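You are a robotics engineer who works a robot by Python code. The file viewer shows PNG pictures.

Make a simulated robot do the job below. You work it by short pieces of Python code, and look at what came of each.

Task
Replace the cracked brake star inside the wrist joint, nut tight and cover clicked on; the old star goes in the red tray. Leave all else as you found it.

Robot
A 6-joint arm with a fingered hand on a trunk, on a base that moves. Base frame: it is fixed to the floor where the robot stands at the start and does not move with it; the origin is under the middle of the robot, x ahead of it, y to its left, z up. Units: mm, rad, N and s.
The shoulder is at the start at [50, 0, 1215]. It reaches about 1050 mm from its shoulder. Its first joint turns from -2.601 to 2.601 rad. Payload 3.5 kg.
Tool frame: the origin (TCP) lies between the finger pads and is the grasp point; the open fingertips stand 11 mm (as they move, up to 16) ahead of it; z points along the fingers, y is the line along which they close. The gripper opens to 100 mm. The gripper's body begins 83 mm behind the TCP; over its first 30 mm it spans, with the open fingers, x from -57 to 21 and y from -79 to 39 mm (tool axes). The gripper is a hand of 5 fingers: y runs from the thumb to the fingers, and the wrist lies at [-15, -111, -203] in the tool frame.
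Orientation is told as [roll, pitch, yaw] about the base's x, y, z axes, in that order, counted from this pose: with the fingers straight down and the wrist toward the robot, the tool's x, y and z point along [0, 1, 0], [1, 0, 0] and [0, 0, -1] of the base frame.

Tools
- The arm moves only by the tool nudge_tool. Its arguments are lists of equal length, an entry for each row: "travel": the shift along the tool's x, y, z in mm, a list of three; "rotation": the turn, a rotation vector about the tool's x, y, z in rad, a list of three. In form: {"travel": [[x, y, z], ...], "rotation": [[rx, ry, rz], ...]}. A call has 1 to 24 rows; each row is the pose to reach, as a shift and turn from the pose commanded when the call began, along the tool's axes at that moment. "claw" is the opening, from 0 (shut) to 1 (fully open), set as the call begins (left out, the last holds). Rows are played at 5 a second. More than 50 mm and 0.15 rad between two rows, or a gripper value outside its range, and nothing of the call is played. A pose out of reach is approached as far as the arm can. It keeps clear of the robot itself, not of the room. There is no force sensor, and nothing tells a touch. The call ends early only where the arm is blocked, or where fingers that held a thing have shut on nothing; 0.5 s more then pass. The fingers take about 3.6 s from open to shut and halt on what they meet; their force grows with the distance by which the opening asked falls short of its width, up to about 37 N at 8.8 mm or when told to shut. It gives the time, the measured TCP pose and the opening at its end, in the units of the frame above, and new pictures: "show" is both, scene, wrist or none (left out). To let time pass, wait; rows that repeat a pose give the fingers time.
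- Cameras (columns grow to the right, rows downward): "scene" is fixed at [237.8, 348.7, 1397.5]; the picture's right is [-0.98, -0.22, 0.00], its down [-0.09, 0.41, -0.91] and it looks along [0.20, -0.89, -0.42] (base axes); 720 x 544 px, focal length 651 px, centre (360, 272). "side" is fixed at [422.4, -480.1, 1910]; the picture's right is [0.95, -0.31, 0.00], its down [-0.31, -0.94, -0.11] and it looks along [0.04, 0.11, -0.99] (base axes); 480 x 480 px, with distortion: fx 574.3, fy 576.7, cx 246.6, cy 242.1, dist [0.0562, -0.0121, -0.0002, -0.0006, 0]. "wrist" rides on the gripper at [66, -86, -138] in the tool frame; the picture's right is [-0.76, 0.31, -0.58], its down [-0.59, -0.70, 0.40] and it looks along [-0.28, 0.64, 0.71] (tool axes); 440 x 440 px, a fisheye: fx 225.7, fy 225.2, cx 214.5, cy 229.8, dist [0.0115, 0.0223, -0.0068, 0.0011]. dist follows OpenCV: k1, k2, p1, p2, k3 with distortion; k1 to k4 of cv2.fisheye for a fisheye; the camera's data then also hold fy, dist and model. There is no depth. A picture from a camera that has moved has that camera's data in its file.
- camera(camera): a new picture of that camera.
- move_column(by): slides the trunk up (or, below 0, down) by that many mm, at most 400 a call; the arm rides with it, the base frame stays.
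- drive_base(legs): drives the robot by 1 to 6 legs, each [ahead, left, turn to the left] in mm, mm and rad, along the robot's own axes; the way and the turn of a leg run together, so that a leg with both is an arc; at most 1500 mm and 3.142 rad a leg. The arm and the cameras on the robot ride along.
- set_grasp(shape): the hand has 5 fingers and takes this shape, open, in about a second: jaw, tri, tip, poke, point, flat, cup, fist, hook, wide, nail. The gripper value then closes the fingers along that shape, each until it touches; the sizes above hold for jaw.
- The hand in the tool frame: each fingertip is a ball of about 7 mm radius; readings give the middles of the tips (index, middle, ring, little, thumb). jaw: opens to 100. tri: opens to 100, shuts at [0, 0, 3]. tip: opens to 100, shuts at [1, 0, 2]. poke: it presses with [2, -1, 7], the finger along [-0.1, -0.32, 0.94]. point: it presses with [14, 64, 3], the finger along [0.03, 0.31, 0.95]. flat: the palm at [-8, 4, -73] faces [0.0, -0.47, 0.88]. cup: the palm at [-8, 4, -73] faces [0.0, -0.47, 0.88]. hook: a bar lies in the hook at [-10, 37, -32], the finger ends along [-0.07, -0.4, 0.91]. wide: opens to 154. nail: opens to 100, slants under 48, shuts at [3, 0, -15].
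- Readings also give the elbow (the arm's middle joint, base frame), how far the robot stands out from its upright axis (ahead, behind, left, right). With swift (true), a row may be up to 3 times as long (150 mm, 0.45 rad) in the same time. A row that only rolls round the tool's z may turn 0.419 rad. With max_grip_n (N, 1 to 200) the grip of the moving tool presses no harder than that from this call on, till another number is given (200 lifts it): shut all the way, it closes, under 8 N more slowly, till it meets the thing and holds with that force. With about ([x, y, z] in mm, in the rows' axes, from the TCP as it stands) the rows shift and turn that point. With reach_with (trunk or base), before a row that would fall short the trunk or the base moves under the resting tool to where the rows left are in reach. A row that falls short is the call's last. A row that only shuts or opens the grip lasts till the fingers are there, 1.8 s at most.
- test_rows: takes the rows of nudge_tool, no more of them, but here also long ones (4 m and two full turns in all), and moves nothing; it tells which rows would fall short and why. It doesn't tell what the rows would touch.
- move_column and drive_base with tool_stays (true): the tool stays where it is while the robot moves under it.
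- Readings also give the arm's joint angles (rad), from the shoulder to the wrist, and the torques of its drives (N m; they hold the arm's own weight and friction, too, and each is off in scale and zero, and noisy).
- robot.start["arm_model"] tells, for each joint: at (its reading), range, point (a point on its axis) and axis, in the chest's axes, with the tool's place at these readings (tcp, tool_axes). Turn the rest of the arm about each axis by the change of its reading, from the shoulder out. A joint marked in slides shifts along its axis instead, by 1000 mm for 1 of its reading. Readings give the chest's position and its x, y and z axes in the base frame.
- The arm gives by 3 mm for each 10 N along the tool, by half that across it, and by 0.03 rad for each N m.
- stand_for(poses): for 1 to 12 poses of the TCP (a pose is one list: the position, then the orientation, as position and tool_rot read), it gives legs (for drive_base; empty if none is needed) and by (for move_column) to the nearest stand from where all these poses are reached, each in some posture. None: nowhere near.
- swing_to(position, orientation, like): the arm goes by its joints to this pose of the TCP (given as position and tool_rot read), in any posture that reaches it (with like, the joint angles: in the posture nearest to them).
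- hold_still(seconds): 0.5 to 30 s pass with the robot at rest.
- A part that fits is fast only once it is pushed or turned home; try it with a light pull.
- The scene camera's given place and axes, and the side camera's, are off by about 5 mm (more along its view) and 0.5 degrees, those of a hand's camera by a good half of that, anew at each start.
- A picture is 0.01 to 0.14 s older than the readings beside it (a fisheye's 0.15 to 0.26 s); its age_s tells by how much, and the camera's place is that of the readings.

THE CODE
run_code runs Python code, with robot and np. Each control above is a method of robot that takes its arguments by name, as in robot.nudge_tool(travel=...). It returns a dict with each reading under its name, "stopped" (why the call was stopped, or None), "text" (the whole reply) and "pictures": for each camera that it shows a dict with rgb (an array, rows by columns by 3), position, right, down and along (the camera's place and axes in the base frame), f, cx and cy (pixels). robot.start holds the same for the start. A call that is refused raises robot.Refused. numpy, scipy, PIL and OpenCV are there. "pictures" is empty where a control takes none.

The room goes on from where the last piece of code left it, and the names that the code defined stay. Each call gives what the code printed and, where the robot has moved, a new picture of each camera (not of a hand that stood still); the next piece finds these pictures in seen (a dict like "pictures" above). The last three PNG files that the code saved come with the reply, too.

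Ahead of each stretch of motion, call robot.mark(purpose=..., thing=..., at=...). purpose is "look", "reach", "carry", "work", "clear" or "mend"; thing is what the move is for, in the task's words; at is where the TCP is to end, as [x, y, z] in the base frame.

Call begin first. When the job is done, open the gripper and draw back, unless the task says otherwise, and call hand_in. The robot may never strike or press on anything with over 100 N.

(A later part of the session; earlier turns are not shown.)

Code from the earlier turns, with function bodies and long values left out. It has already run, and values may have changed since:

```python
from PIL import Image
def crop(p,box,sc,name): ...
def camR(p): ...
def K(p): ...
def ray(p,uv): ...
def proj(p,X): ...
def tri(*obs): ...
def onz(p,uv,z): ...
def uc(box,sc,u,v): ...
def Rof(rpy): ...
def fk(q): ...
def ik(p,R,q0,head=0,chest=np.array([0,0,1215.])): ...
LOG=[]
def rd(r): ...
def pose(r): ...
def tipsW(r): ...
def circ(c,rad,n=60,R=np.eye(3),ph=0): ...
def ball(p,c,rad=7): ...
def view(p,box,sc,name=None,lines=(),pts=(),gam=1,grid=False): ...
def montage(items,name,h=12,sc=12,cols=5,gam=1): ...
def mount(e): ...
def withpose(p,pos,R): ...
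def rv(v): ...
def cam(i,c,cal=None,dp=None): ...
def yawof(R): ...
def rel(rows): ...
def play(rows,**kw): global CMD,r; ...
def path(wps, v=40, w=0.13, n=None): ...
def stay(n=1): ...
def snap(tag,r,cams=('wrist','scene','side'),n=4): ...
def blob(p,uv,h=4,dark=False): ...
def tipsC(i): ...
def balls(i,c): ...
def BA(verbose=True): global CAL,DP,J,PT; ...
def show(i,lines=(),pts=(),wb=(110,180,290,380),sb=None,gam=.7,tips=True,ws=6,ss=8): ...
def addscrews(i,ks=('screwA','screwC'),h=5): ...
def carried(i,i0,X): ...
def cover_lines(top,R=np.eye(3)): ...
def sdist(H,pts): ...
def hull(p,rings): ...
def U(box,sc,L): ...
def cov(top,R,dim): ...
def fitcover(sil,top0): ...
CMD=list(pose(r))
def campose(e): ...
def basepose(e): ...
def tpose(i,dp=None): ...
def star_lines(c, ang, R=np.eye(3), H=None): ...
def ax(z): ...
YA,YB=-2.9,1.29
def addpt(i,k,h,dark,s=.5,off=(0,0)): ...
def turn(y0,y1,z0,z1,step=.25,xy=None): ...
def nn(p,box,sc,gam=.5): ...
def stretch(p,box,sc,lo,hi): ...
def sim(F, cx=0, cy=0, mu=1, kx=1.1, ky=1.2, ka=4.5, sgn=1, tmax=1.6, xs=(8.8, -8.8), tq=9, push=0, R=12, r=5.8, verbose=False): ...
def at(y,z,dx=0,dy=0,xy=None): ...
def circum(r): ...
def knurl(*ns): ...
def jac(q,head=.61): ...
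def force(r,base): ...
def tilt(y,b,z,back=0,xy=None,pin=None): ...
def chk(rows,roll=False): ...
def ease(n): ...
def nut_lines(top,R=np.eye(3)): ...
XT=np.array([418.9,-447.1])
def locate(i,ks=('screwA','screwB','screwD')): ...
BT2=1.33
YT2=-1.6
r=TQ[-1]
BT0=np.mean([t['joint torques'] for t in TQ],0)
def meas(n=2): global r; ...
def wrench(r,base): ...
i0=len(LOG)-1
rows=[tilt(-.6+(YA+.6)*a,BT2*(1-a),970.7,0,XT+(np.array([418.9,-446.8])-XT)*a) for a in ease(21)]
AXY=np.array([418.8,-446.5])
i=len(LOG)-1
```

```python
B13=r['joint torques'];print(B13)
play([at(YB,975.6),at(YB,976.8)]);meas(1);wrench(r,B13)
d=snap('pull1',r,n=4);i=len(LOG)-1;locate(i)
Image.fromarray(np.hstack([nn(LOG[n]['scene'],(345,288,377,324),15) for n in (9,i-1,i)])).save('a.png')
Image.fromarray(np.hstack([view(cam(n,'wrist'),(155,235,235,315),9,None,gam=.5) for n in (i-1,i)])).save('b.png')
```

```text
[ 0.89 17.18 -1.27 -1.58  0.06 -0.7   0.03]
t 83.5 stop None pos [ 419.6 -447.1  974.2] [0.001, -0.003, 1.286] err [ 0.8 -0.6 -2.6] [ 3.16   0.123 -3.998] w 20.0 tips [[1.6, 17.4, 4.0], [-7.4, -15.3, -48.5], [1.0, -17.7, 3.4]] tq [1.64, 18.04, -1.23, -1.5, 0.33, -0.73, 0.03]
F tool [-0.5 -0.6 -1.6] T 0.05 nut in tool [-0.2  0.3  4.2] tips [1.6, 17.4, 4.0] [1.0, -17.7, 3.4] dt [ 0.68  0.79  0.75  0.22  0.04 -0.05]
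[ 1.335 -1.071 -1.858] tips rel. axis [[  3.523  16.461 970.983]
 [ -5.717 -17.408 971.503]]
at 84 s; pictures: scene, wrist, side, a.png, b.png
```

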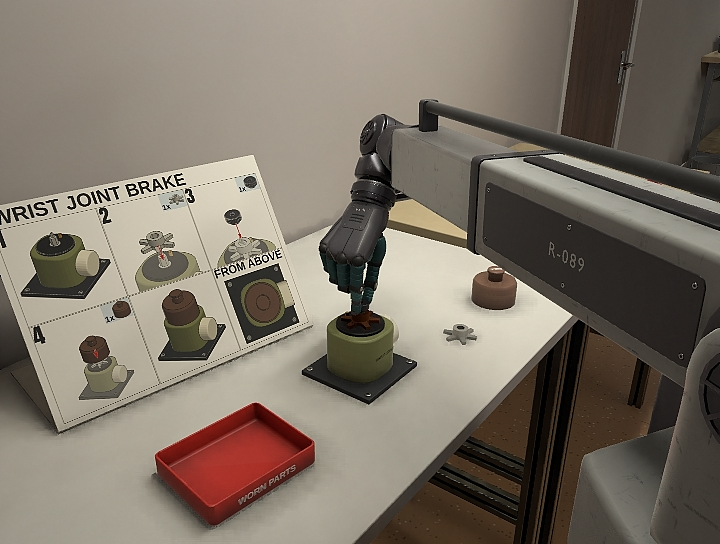

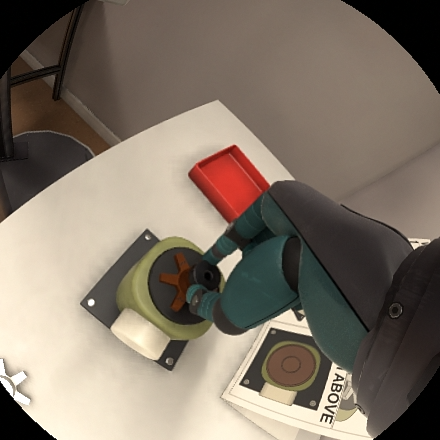

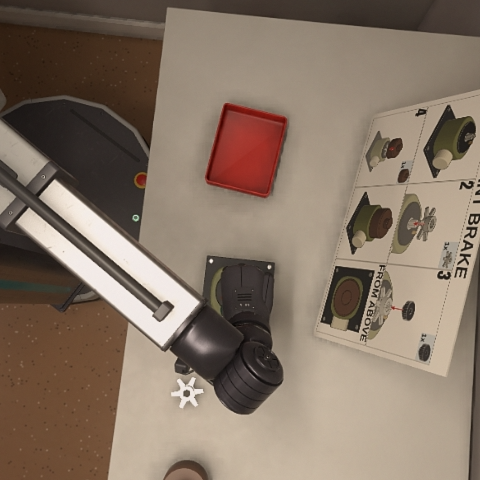

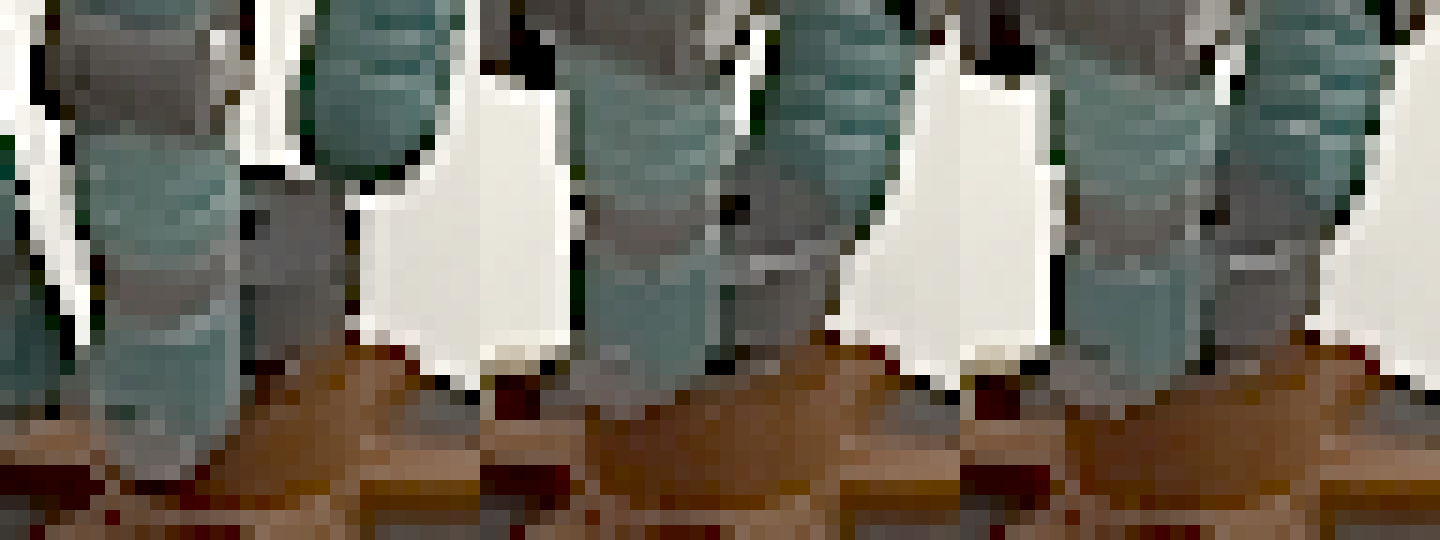

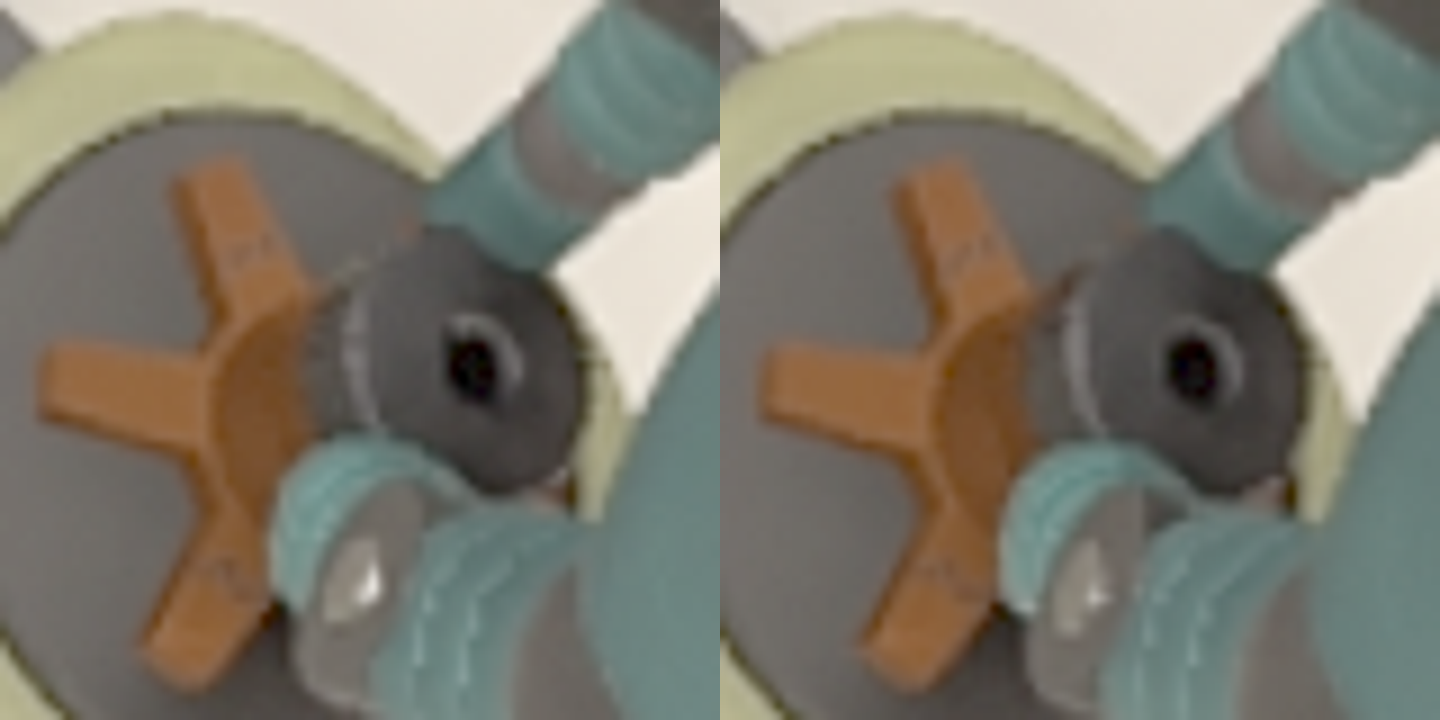

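```python
robot.mark(purpose='reach',thing='nut',at=[*AXY,974.6])
play([at(YB,975.2)],claw=.33)
play(turn(YB,YA,975.2,974.7,step=.36))
d=snap('back3',r,n=1);i1=len(LOG)-1;knurl(i1)
robot.mark(purpose='work',thing='nut',at=[*AXY,978])
play(stay(1),claw=0,max_grip_n=12)
play(turn(YA,YB,974.7,978.2))
meas(1);wrench(r,B13);d=snap('spin2',r,n=4);i=len(LOG)-1;locate(i)
Image.fromarray(np.hstack([nn(LOG[n]['scene'],(345,288,377,324),12) for n in (15,25,i1,i)])).save('a.png')
Image.fromarray(np.hstack([view(cam(n,'wrist'),(155,235,235,315),9,None,gam=.5) for n in (26,i)])).save('b.png')
```

```text
t 84.6 stop None pos [ 419.6 -447.2  973.7] [0.001, -0.002, 1.286] err [ 0.8 -0.7 -1.5] [ 2.2    0.402 -3.999] w 20.7 tips [[2.2, 19.5, 4.2], [-7.4, -15.3, -48.5], [0.4, -18.8, 3.2]] tq [-0.37, 16.2, -0.77, -0.89, 0.33, -0.37, 0.06]
t 88.0 stop None pos [ 417.9 -446.   974.5] [0.003, 0.004, -2.903] err [-0.9  0.5 -0.2] [-1.963 -4.599 -3.006] w 28.9 tips [[-0.2, 23.0, 3.8], [-9.5, -11.9, -33.8], [0.3, -25.3, 3.0]] tq [-0.35, 15.97, -1.38, -1.41, -0.63, -0.5, -0.01]
28
[[210 212 218 237 254 191 169 126  87  91  87 124 200 232 253 234 218]
 [216 238 232 157   0   3  10  16  20  21  19  11   4   2   0 161 226]
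 [239 144   0  14  31  40  42  47  45  47  45  48  43  40  31  13   0]
 [235   2  31  42  43  44  42  26   8  28   9  12  48  42  44  38  25]
 [135   2  43  44  43  42  51   0   0   0   0   0  40  42  41  41  40]
 [144   1  49  44  43  41  46  52  46  46  44  52  44  42  40  42  39]
 [143   0  17  11   1  18  43  49  46  46  47  45  58  57  53  37  22]
 [144   1  21  25  24  25  12  22  33  38  39  28  38  22  22  23  23]
 [131   0  22  23  23  23  22  22  19  21  20  23  25  26  28  29  23]
 [ 11  15  21  21  13   0  10   1  14   7  15   7  17   0  17  19  21]
 [ 16  21  25  24  18  56  45  18   1   0   2  18  28  45  17  21  21]]
t 89.3 stop None pos [ 418.4 -445.9  974.3] [0.001, 0.002, -2.901] err [-0.4  0.6 -0.4] [-0.494 -2.181 -1.001] w 21.3 tips [[1.6, 16.4, 3.3], [-7.7, -15.3, -39.2], [1.0, -18.1, 2.3]] tq [-1.29, 16.1, -1.58, -1.19, -0.67, -0.45, -0.09]
t 93.3 stop None pos [ 420.2 -446.7  977.1] [-0.005, 0.002, 1.288] err [ 1.4 -0.2 -1.1] [-3.312 -4.247 -1.995] w 22.4 tips [[1.1, 16.8, 4.2], [-8.4, -14.8, -49.0], [0.7, -16.7, 1.5]] tq [0.63, 20.09, -0.95, 1.48, 0.87, -0.09, -0.12]
F tool [-4.3 -0.4 -3.3] T -0.02 nut in tool [ 0.2 -0.1  7.1] tips [1.1, 16.8, 4.2] [0.7, -16.7, 1.5] dt [-0.94  2.56  3.51  0.87  0.56 -0.12]
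[ 0.983 -1.07  -1.674] tips rel. axis [[  3.5    15.728 972.305]
 [ -5.501 -16.54  975.04 ]]
at 94 s; pictures: scene, wrist, side, a.png, b.png
```

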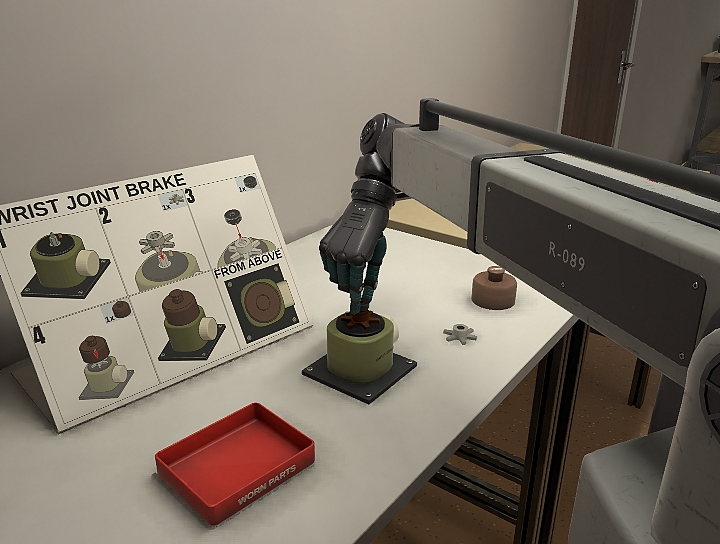

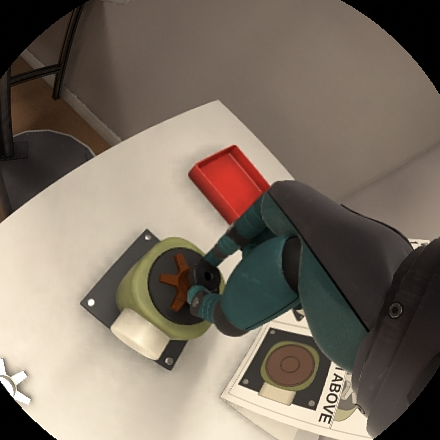

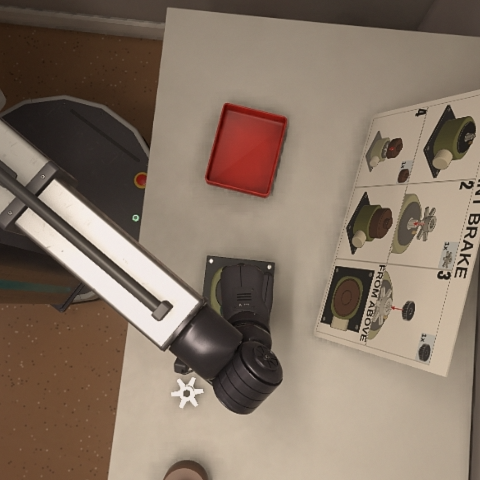

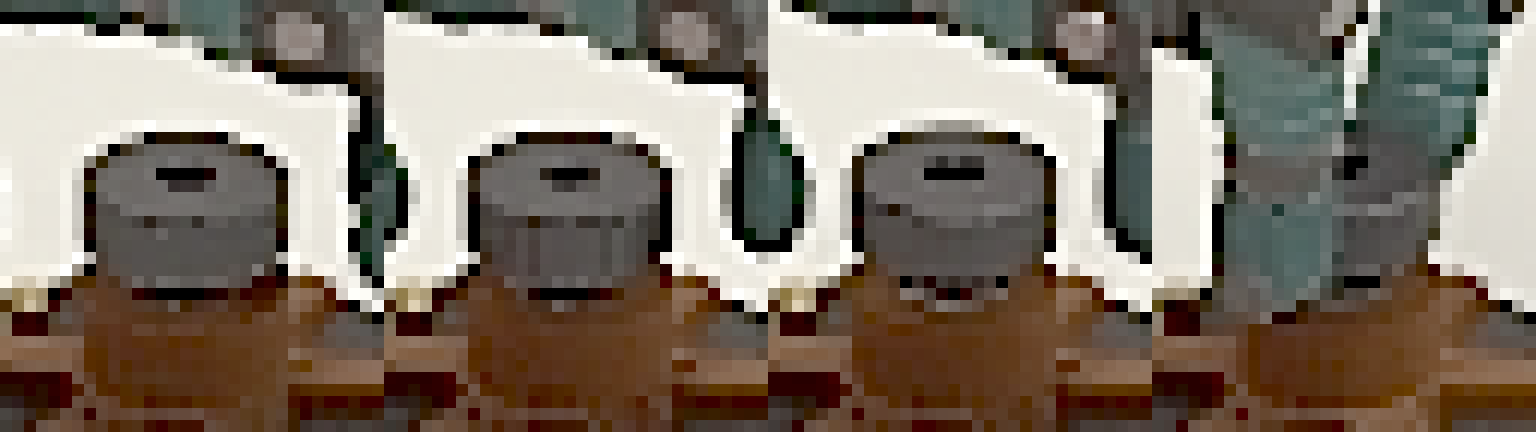

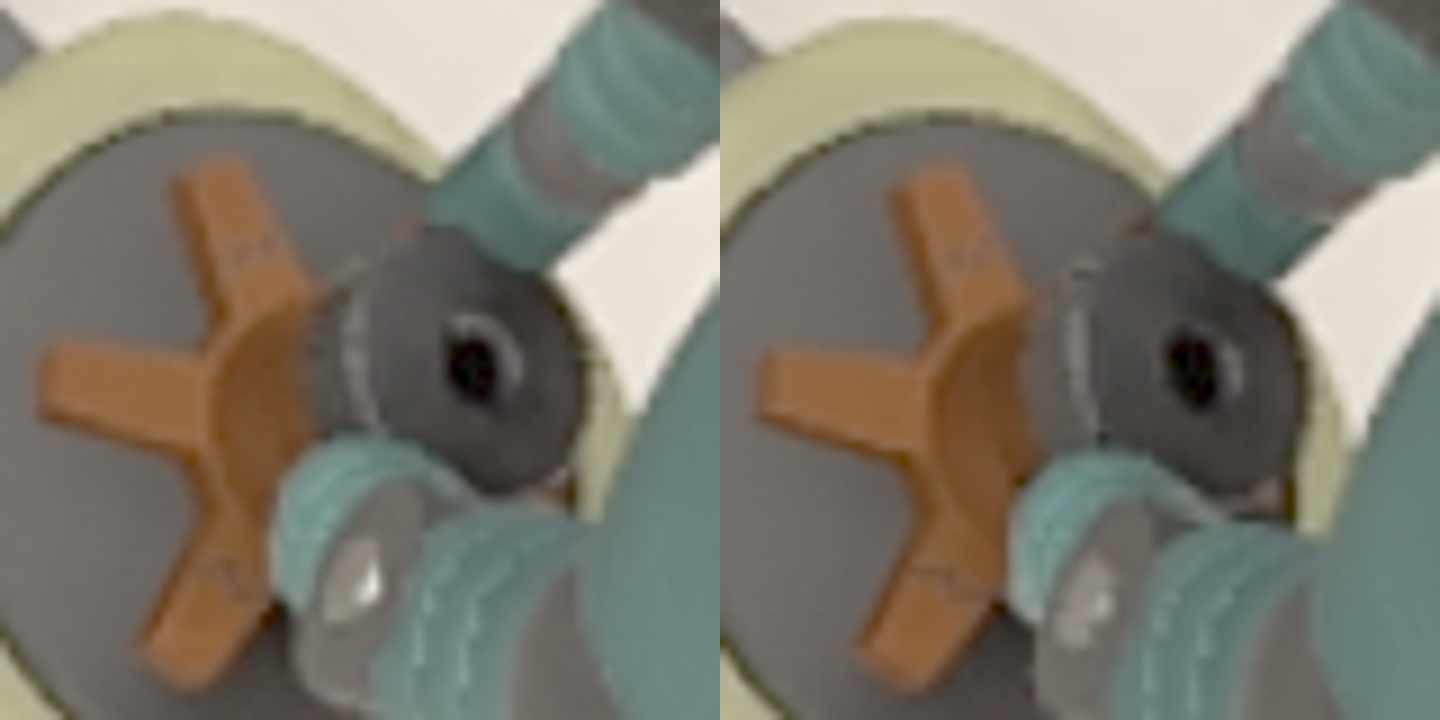

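```python
def toprow(n):
    g=LOG[n]['scene']['rgb'].astype(float).mean(2)[286:301,356:365]
    g=np.vstack([g[:-0 or None]]);return g.mean(1).round()
def stroke(h,pitch=1.1,pull=3):
    robot.mark(purpose='reach',thing='nut',at=[*AXY,973.4+h])
    play(stay(1),claw=.31)
    play(turn(YB,YA,CMD[0][2],973.4+h,step=.36))
    snap('back',r,n=1);i1=len(LOG)-1;print(toprow(i1))
    h2=h+pitch*(YB-YA)/2/np.pi
    robot.mark(purpose='work',thing='nut',at=[*AXY,973.4+h2+pull])
    play(stay(1),claw=0,max_grip_n=12)
    rows=turn(YA,YB,973.4+h,973.4+h2)
    for k,a in ((-3,.2),(-2,.55),(-1,1)): rows[k][0][2]+=pull*a
    play(rows)
    meas(1);wrench(r,B13);snap('spin',r,n=4);i=len(LOG)-1;locate(i)
    Image.fromarray(np.hstack([nn(LOG[n]['scene'],(345,284,377,324),12) for n in (15,28,i1,i)])).save('a.png')
    Image.fromarray(np.hstack([view(cam(n,'wrist'),(155,235,235,315),9,None,gam=.5) for n in (26,i)])).save('b.png')
print(toprow(15),toprow(25),toprow(28))
stroke(1.7)
```

```text
[ 35.  34.  41.  34.  32. 128. 149. 196. 215. 209. 209. 214. 239.  21.  35.] [ 32.  33.  42.  32.  58. 173. 172. 215. 209. 209. 208. 214. 241.  12.  38.] [ 30.  34.  36.  22. 100. 184. 193. 214. 208. 208. 210. 233. 146.  12.  44.]
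t 95.4 stop None pos [ 420.3 -446.2  977.2] [-0.003, -0.001, 1.284] err [ 1.5  0.3 -1. ] [ 0.12  -3.16  -6.001] w 28.3 tips [[-0.7, 21.8, 4.2], [-7.4, -14.0, -39.0], [-0.1, -23.0, 2.9]] tq [-0.4, 16.67, -1.3, -1.42, 0.59, -0.54, 0.02]
t 98.4 stop None pos [ 421.  -446.3  975.5] [0.005, 0.001, -2.896] err [2.2 0.2 0.4] [-4.611 -2.176  3.997] w 28.4 tips [[-0.7, 21.8, 4.2], [-8.9, -11.9, -31.9], [-0.1, -23.0, 2.9]] tq [0.31, 16.09, -1.32, -1.68, -0.64, -0.46, 0.02]
[ 29.  31.  42.  14. 128. 170. 201. 213. 208. 208. 212. 242.  32.  34.  36.]
t 99.7 stop None pos [ 420.6 -446.4  975. ] [0.001, -0.003, -2.902] err [ 1.8  0.1 -0.1] [-1.686  2.675 -1.998] w 25.8 tips [[1.8, 17.4, 2.6], [-8.9, -13.9, -38.4], [0.0, -16.6, 2.6]] tq [0.21, 16.12, -1.21, -1.87, -0.96, -0.6, -0.01]
t 103.8 stop None pos [ 420.3 -447.3  977.2] [0.001, 0.003, 1.285] err [ 1.5   -0.8   -1.634] [-2.601  1.799 -5.001] w 25.3 tips [[-0.4, 17.0, 2.2], [-7.7, -15.2, -49.3], [0.0, -16.6, 2.6]] tq [-1.2, 19.64, -1.63, -0.86, 1.05, -0.87, -0.03]
F tool [-2.9  1.4 -5.5] T 0.02 nut in tool [0.5 0.3 7.3] tips [-0.4, 17.0, 2.2] [0.0, -16.6, 2.6] dt [-1.46  3.32  1.33  1.09 -0.12 -0.06]
[ 1.061 -1.168 -2.098] tips rel. axis [[  5.097  15.393 974.494]
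 [ -4.775 -16.727 974.176]]
at 104 s; pictures: scene, wrist, side, a.png, b.png
```

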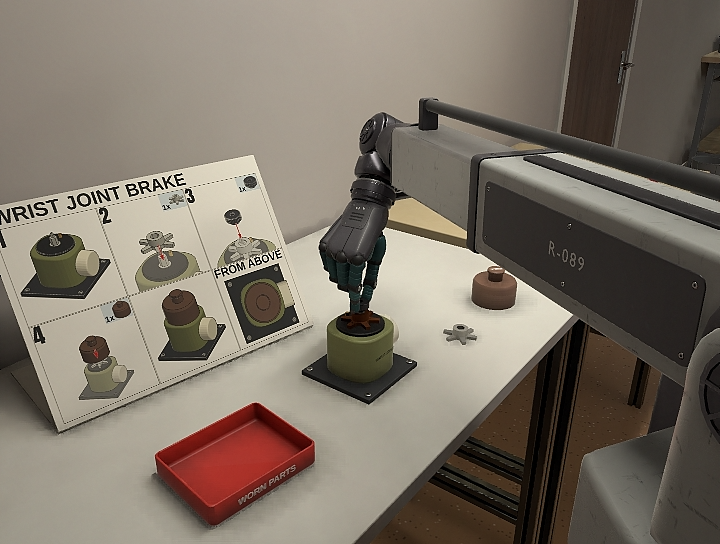

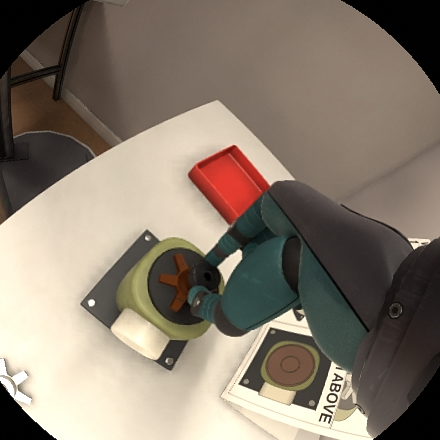

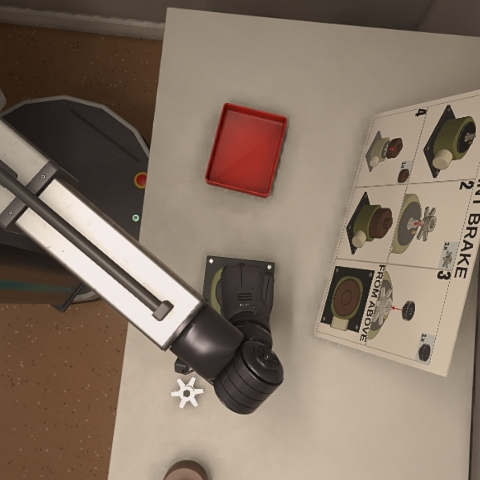

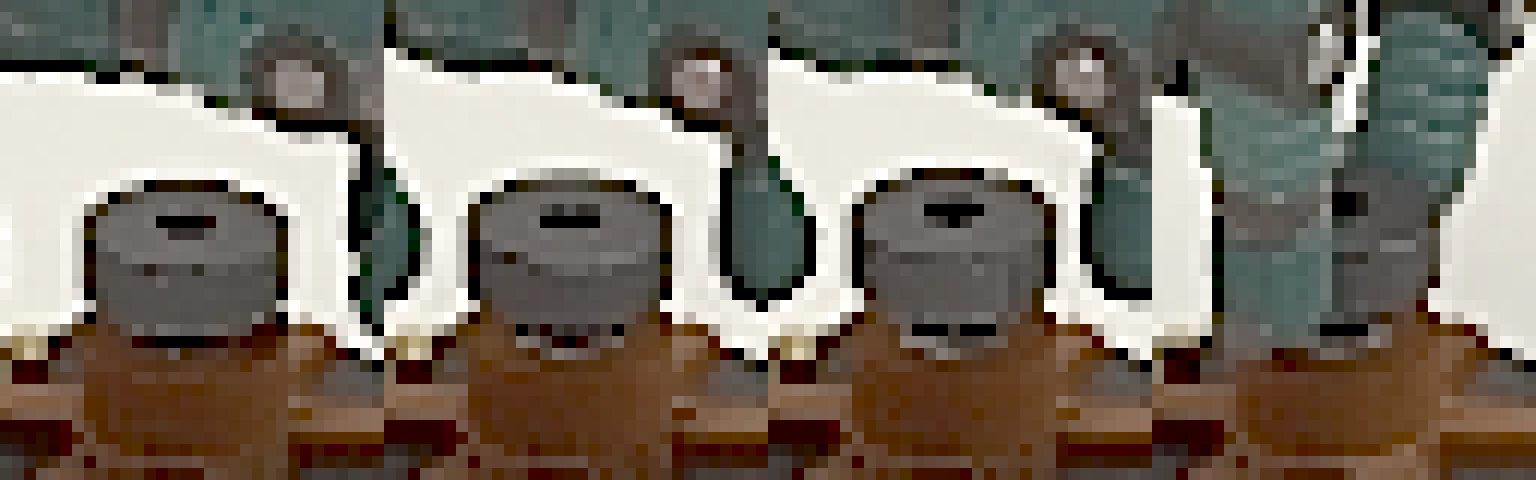

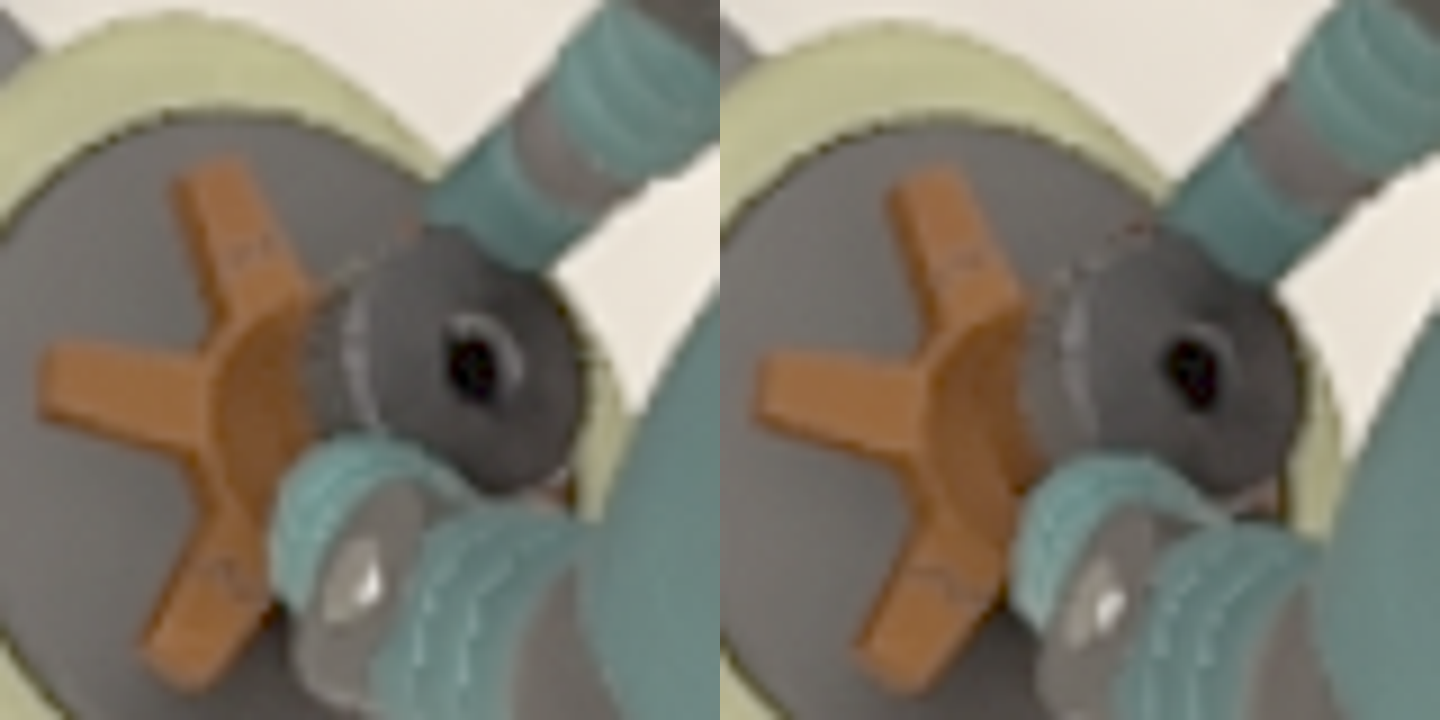

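```python
def stroke(h,pitch=1.0,pull=2.6):
    robot.mark(purpose='reach',thing='nut',at=[*AXY,973.2+h])
    play(stay(1),claw=.31)
    play(turn(YB,YA,CMD[0][2],973.2+h,step=.38))
    snap('back',r,n=1);i1=len(LOG)-1;print(toprow(i1))
    h2=h+pitch*(YB-YA)/2/np.pi
    robot.mark(purpose='work',thing='nut',at=[*AXY,973.2+h2+pull])
    play(stay(1),claw=0,max_grip_n=12)
    rows=turn(YA,YB,973.2+h,973.2+h2,step=.3)
    for k,a in ((-3,.2),(-2,.55),(-1,1)): rows[k][0][2]+=pull*a
    play(rows)
    meas(1);wrench(r,B13);snap('spin',r,n=4);i=len(LOG)-1;locate(i)
    Image.fromarray(np.hstack([nn(LOG[n]['scene'],(345,284,377,324),12) for n in (15,i1-2,i1,i)])).save('a.png')
    Image.fromarray(np.hstack([view(cam(n,'wrist'),(155,235,235,315),9,None,gam=.5) for n in (26,i)])).save('b.png')
B13=np.array([0,16.7,-1.2,-1.4,.59,-.55,0]);AXY=np.array([418.9,-446.3])
stroke(2.15)
```

```text
t 105.4 stop None pos [ 419.4 -446.2  978.6] [0.004, 0.003, 1.286] err [ 0.6    0.3   -0.234] [-1.765  4.678 -4.006] w 29.5 tips [[-0.1, 19.5, 2.9], [-7.7, -15.2, -49.3], [0.1, -19.0, 2.9]] tq [-0.73, 16.54, -1.13, -1.43, 0.6, -0.44, -0.06]
t 108.5 stop None pos [ 420.5 -446.7  975.3] [0.002, 0.001, -2.903] err [ 1.6  -0.4  -0.05] [-1.705 -1.447 -3.001] w 34.9 tips [[0.7, 22.7, 2.8], [-8.3, -10.7, -31.9], [-0.1, -24.5, 2.6]] tq [0.53, 15.77, -1.47, -1.93, -0.72, -0.43, 0.03]
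[ 29.  32.  38.  34. 158. 149. 214. 211. 208. 208. 223. 195.   5.  43.  31.]
t 110.4 stop None pos [ 420.3 -446.8  975.4] [-0.002, -0.001, -2.904] err [ 1.4  -0.5   0.05] [ 1.706  1.446 -4.001] w 19.1 tips [[1.1, 17.4, 4.4], [-8.7, -13.9, -38.4], [0.7, -16.5, 2.7]] tq [-0.43, 15.88, -0.92, -0.85, -0.33, -0.15, -0.15]
t 113.9 stop None pos [ 418.8 -447.3  977.4] [-0.005, -0.001, 1.285] err [-0.1   -1.    -1.217] [-0.437 -5.08  -5.002] w 18.7 tips [[3.0, 18.2, 4.2], [-8.4, -15.8, -49.0], [1.1, -17.4, 2.7]] tq [-1.24, 19.13, -1.03, -0.62, 1.3, -0.69, -0.06]
F tool [-1.9  1.5 -4.8] T -0.05 nut in tool [-1.   0.6  7.5] tips [2.1, 16.8, 4.0] [1.1, -17.4, 2.7] dt [-1.57  3.09  0.58  0.79 -0.26  0.03]
[-0.016 -1.113 -1.814] tips rel. axis [[  1.713  16.17  972.849]
 [ -7.046 -16.908 974.048]]
at 114 s; pictures: scene, wrist, side, a.png, b.png
```

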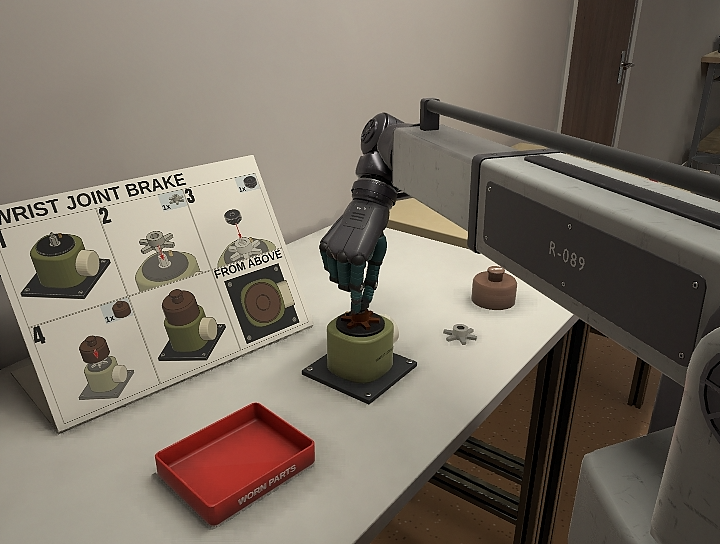

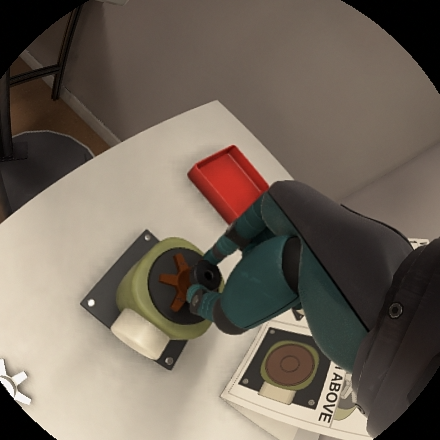

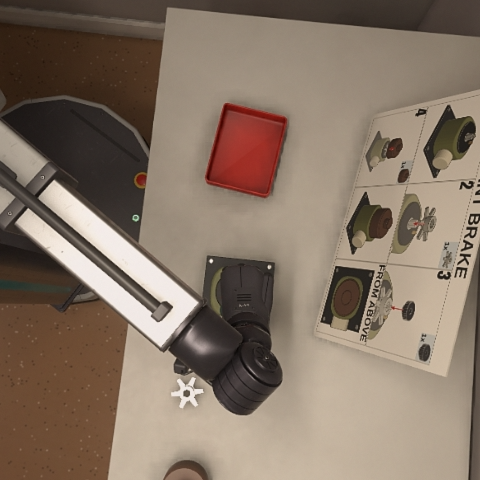

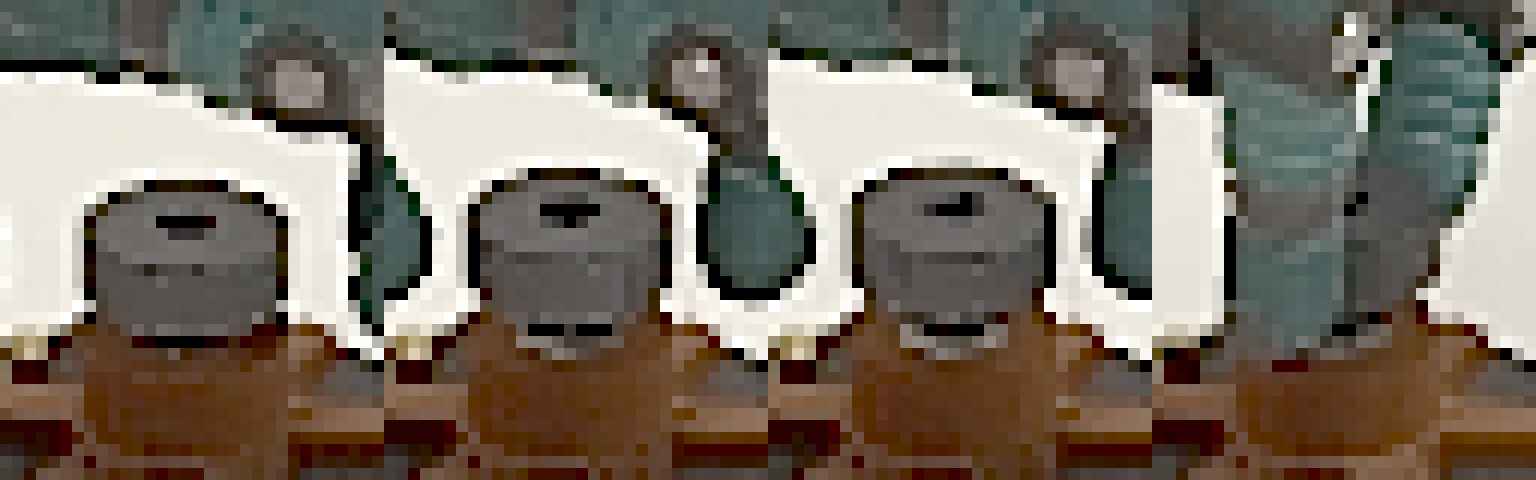

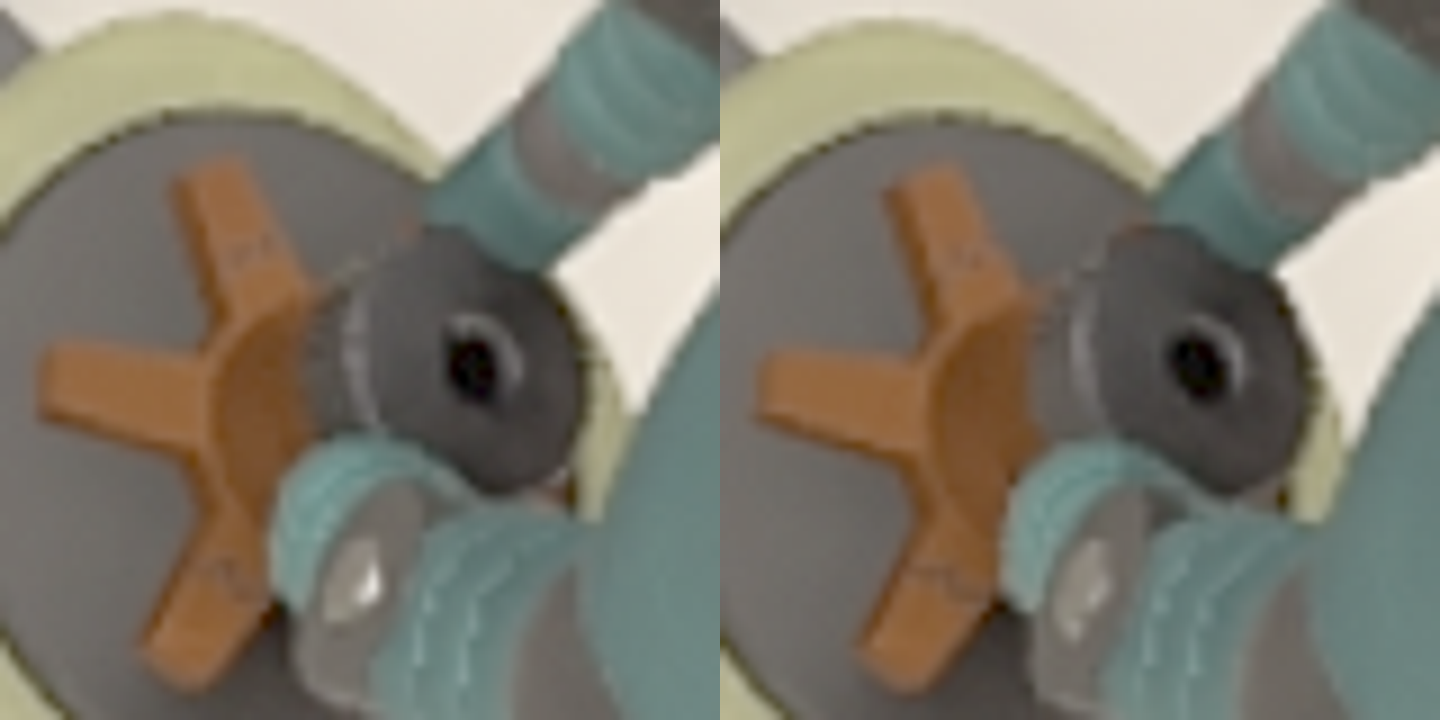

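```python
stroke(2.8)
```

```text
t 116.1 stop None pos [ 419.4 -446.9  977.6] [-0.004, -0.003, 1.284] err [ 0.5   -0.6   -1.017] [ 1.76  -4.68  -6.006] w 28.1 tips [[0.0, 21.8, 4.4], [-8.9, -12.1, -33.7], [0.2, -23.8, 3.8]] tq [-0.7, 16.64, -1.18, -1.37, 0.62, -0.56, -0.05]
t 119.2 stop None pos [ 420.1 -445.2  975.8] [0.007, 0.0, -2.905] err [ 1.2  1.1 -0.2] [-6.801 -1.658 -5.   ] w 28.1 tips [[0.0, 21.8, 4.4], [-8.8, -11.6, -32.7], [0.2, -23.8, 3.8]] tq [-0.22, 15.04, -1.38, -2.01, -0.53, -0.51, -0.08]
[ 37.  39.  23. 137. 163. 206. 212. 208. 208. 209. 244.  73.  26.  45.  24.]
t 120.5 stop None pos [ 419.6 -445.   975.8] [0.002, -0.004, -2.902] err [ 0.7  1.3 -0.2] [-2.896  3.408 -1.996] w 18.2 tips [[1.8, 16.2, 3.3], [-7.7, -15.2, -39.2], [0.2, -17.8, 2.7]] tq [-0.59, 16.88, -1.36, -0.77, -0.58, -0.02, 0.04]
t 123.9 stop None pos [ 419.9 -445.8  977.7] [-0.004, 0.001, 1.287] err [ 1.     0.5   -1.567] [-2.075 -3.563 -2.998] w 17.7 tips [[-0.2, 15.5, 2.7], [-8.2, -16.3, -49.4], [0.2, -17.8, 2.7]] tq [-0.37, 18.35, -1.2, 0.28, 0.76, -0.46, -0.13]
F tool [-2.2 -1.1 -3. ] T 0.01 nut in tool [-0.2 -1.   7.8] tips [-0.2, 15.5, 2.7] [1.2, -17.6, 3.3] dt [-0.13  2.29  2.39  0.4   0.27 -0.08]
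[ 1.438  0.074 -1.967] tips rel. axis [[  4.966  15.458 974.61 ]
 [ -5.71  -15.904 973.985]]
at 124 s; pictures: scene, wrist, side, a.png, b.png
```

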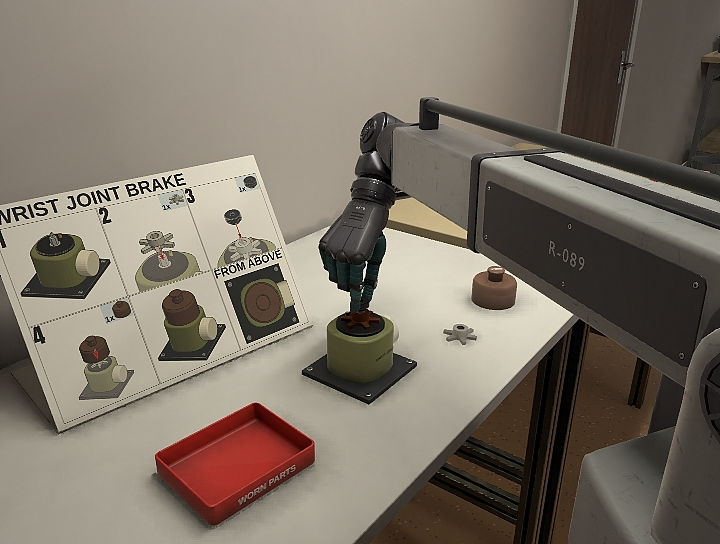

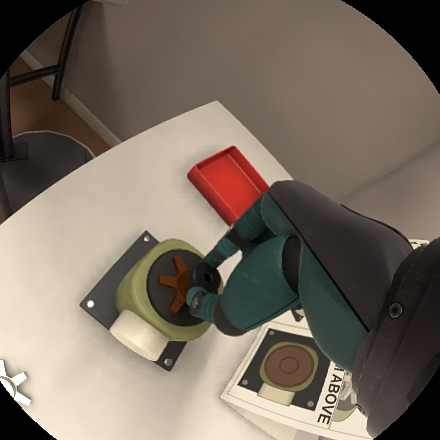

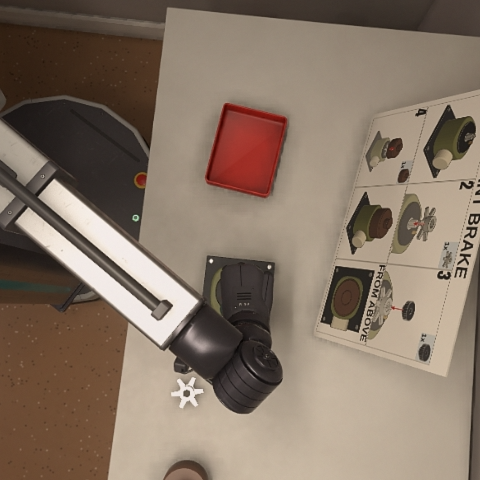

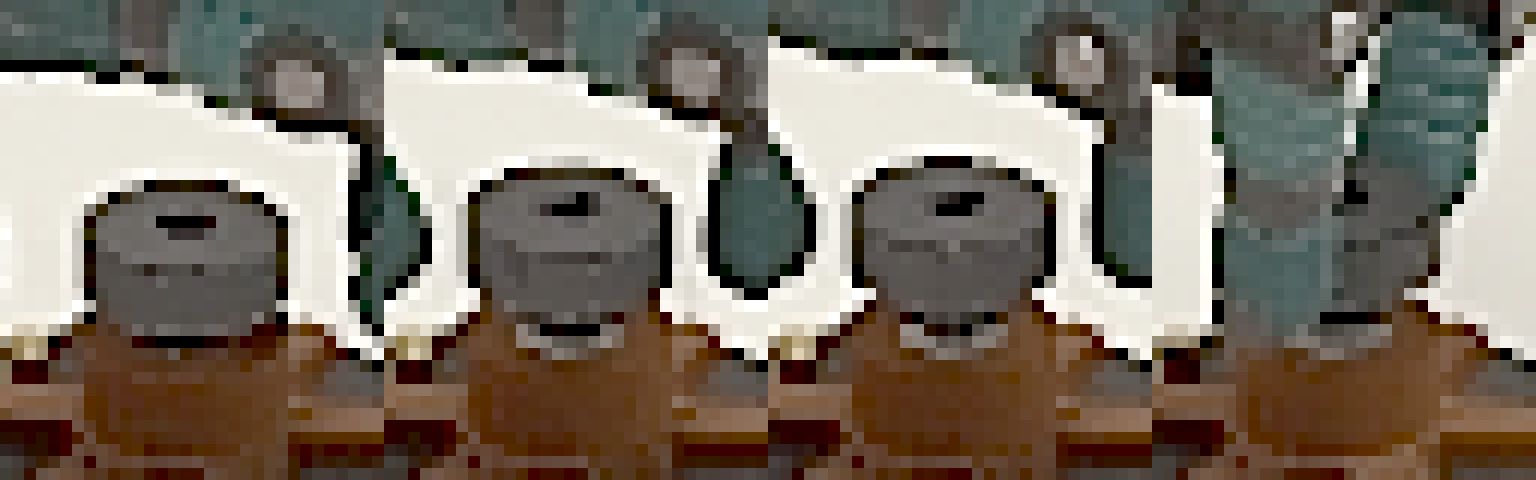

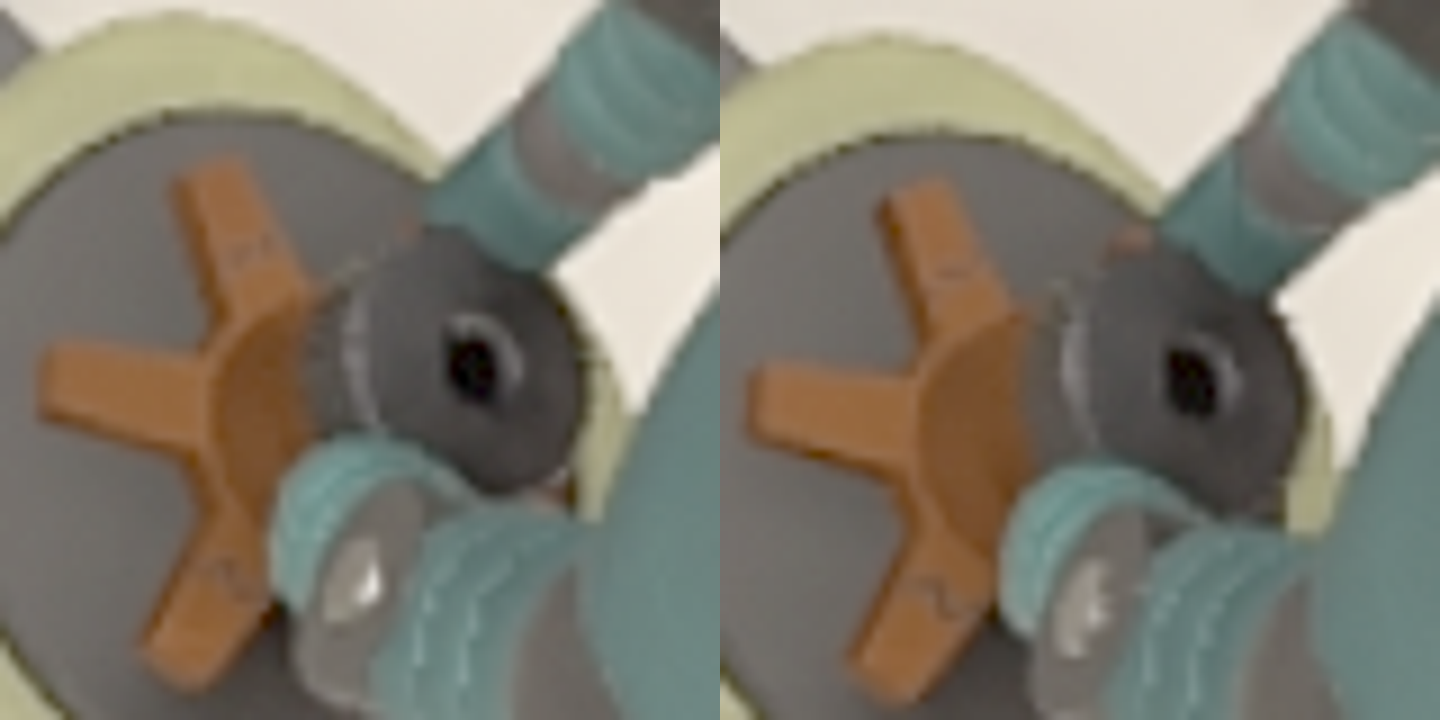

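```python
stroke(3.45)
```

```text
t 125.9 stop None pos [ 419.3 -446.   978.7] [-0.002, 0.0, 1.285] err [ 0.4    0.3   -0.567] [-0.559 -1.92  -5.   ] w 31.1 tips [[0.2, 23.1, 4.0], [-8.8, -12.9, -36.2], [-0.1, -24.2, 2.9]] tq [-0.62, 16.25, -0.86, -0.87, 0.59, -0.56, -0.05]
t 129.1 stop None pos [ 419.  -447.2  976.4] [0.002, 0.001, -2.903] err [ 0.1  -0.9  -0.25] [-1.705 -1.447 -3.001] w 30.9 tips [[-0.1, 21.1, 3.5], [-9.3, -12.2, -31.8], [-0.1, -24.2, 2.9]] tq [-0.07, 16.22, -0.86, -1.13, -0.6, -0.32, -0.08]
[ 38.  22.  82. 178. 178. 218. 208. 208. 208. 216. 226.  14.  39.  41.  19.]
t 130.4 stop None pos [ 418.7 -447.3  976.3] [0.001, 0.001, -2.903] err [-0.2  -1.   -0.35] [-0.734 -1.209 -3.   ] w 19.0 tips [[0.5, 15.7, 3.2], [-8.7, -15.2, -38.2], [0.0, -18.3, 3.1]] tq [-0.58, 16.26, -1.08, -0.82, -0.64, -0.34, 0.05]
t 133.9 stop None pos [ 419.9 -447.7  978.7] [-0.003, 0.005, 1.291] err [ 1.    -1.4   -1.217] [-5.635 -1.5    1.007] w 22.3 tips [[1.1, 17.8, 4.4], [-7.8, -14.3, -48.9], [-0.3, -16.5, 3.5]] tq [-0.36, 16.53, -1.1, -1.05, 0.71, -0.31, -0.07]
F tool [-0.7 -1.1 -0.4] T 0.08 nut in tool [0.3 0.6 8.7] tips [1.1, 17.8, 4.4] [0.4, -17.8, 3.1] dt [ 0.32  0.51  1.53 -0.04  0.19 -0.1 ]
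[ 0.721 -1.31  -0.892] tips rel. axis [[  3.537  16.662 974.591]
 [ -5.638 -17.74  975.962]]
at 134 s; pictures: scene, wrist, side, a.png, b.png
```

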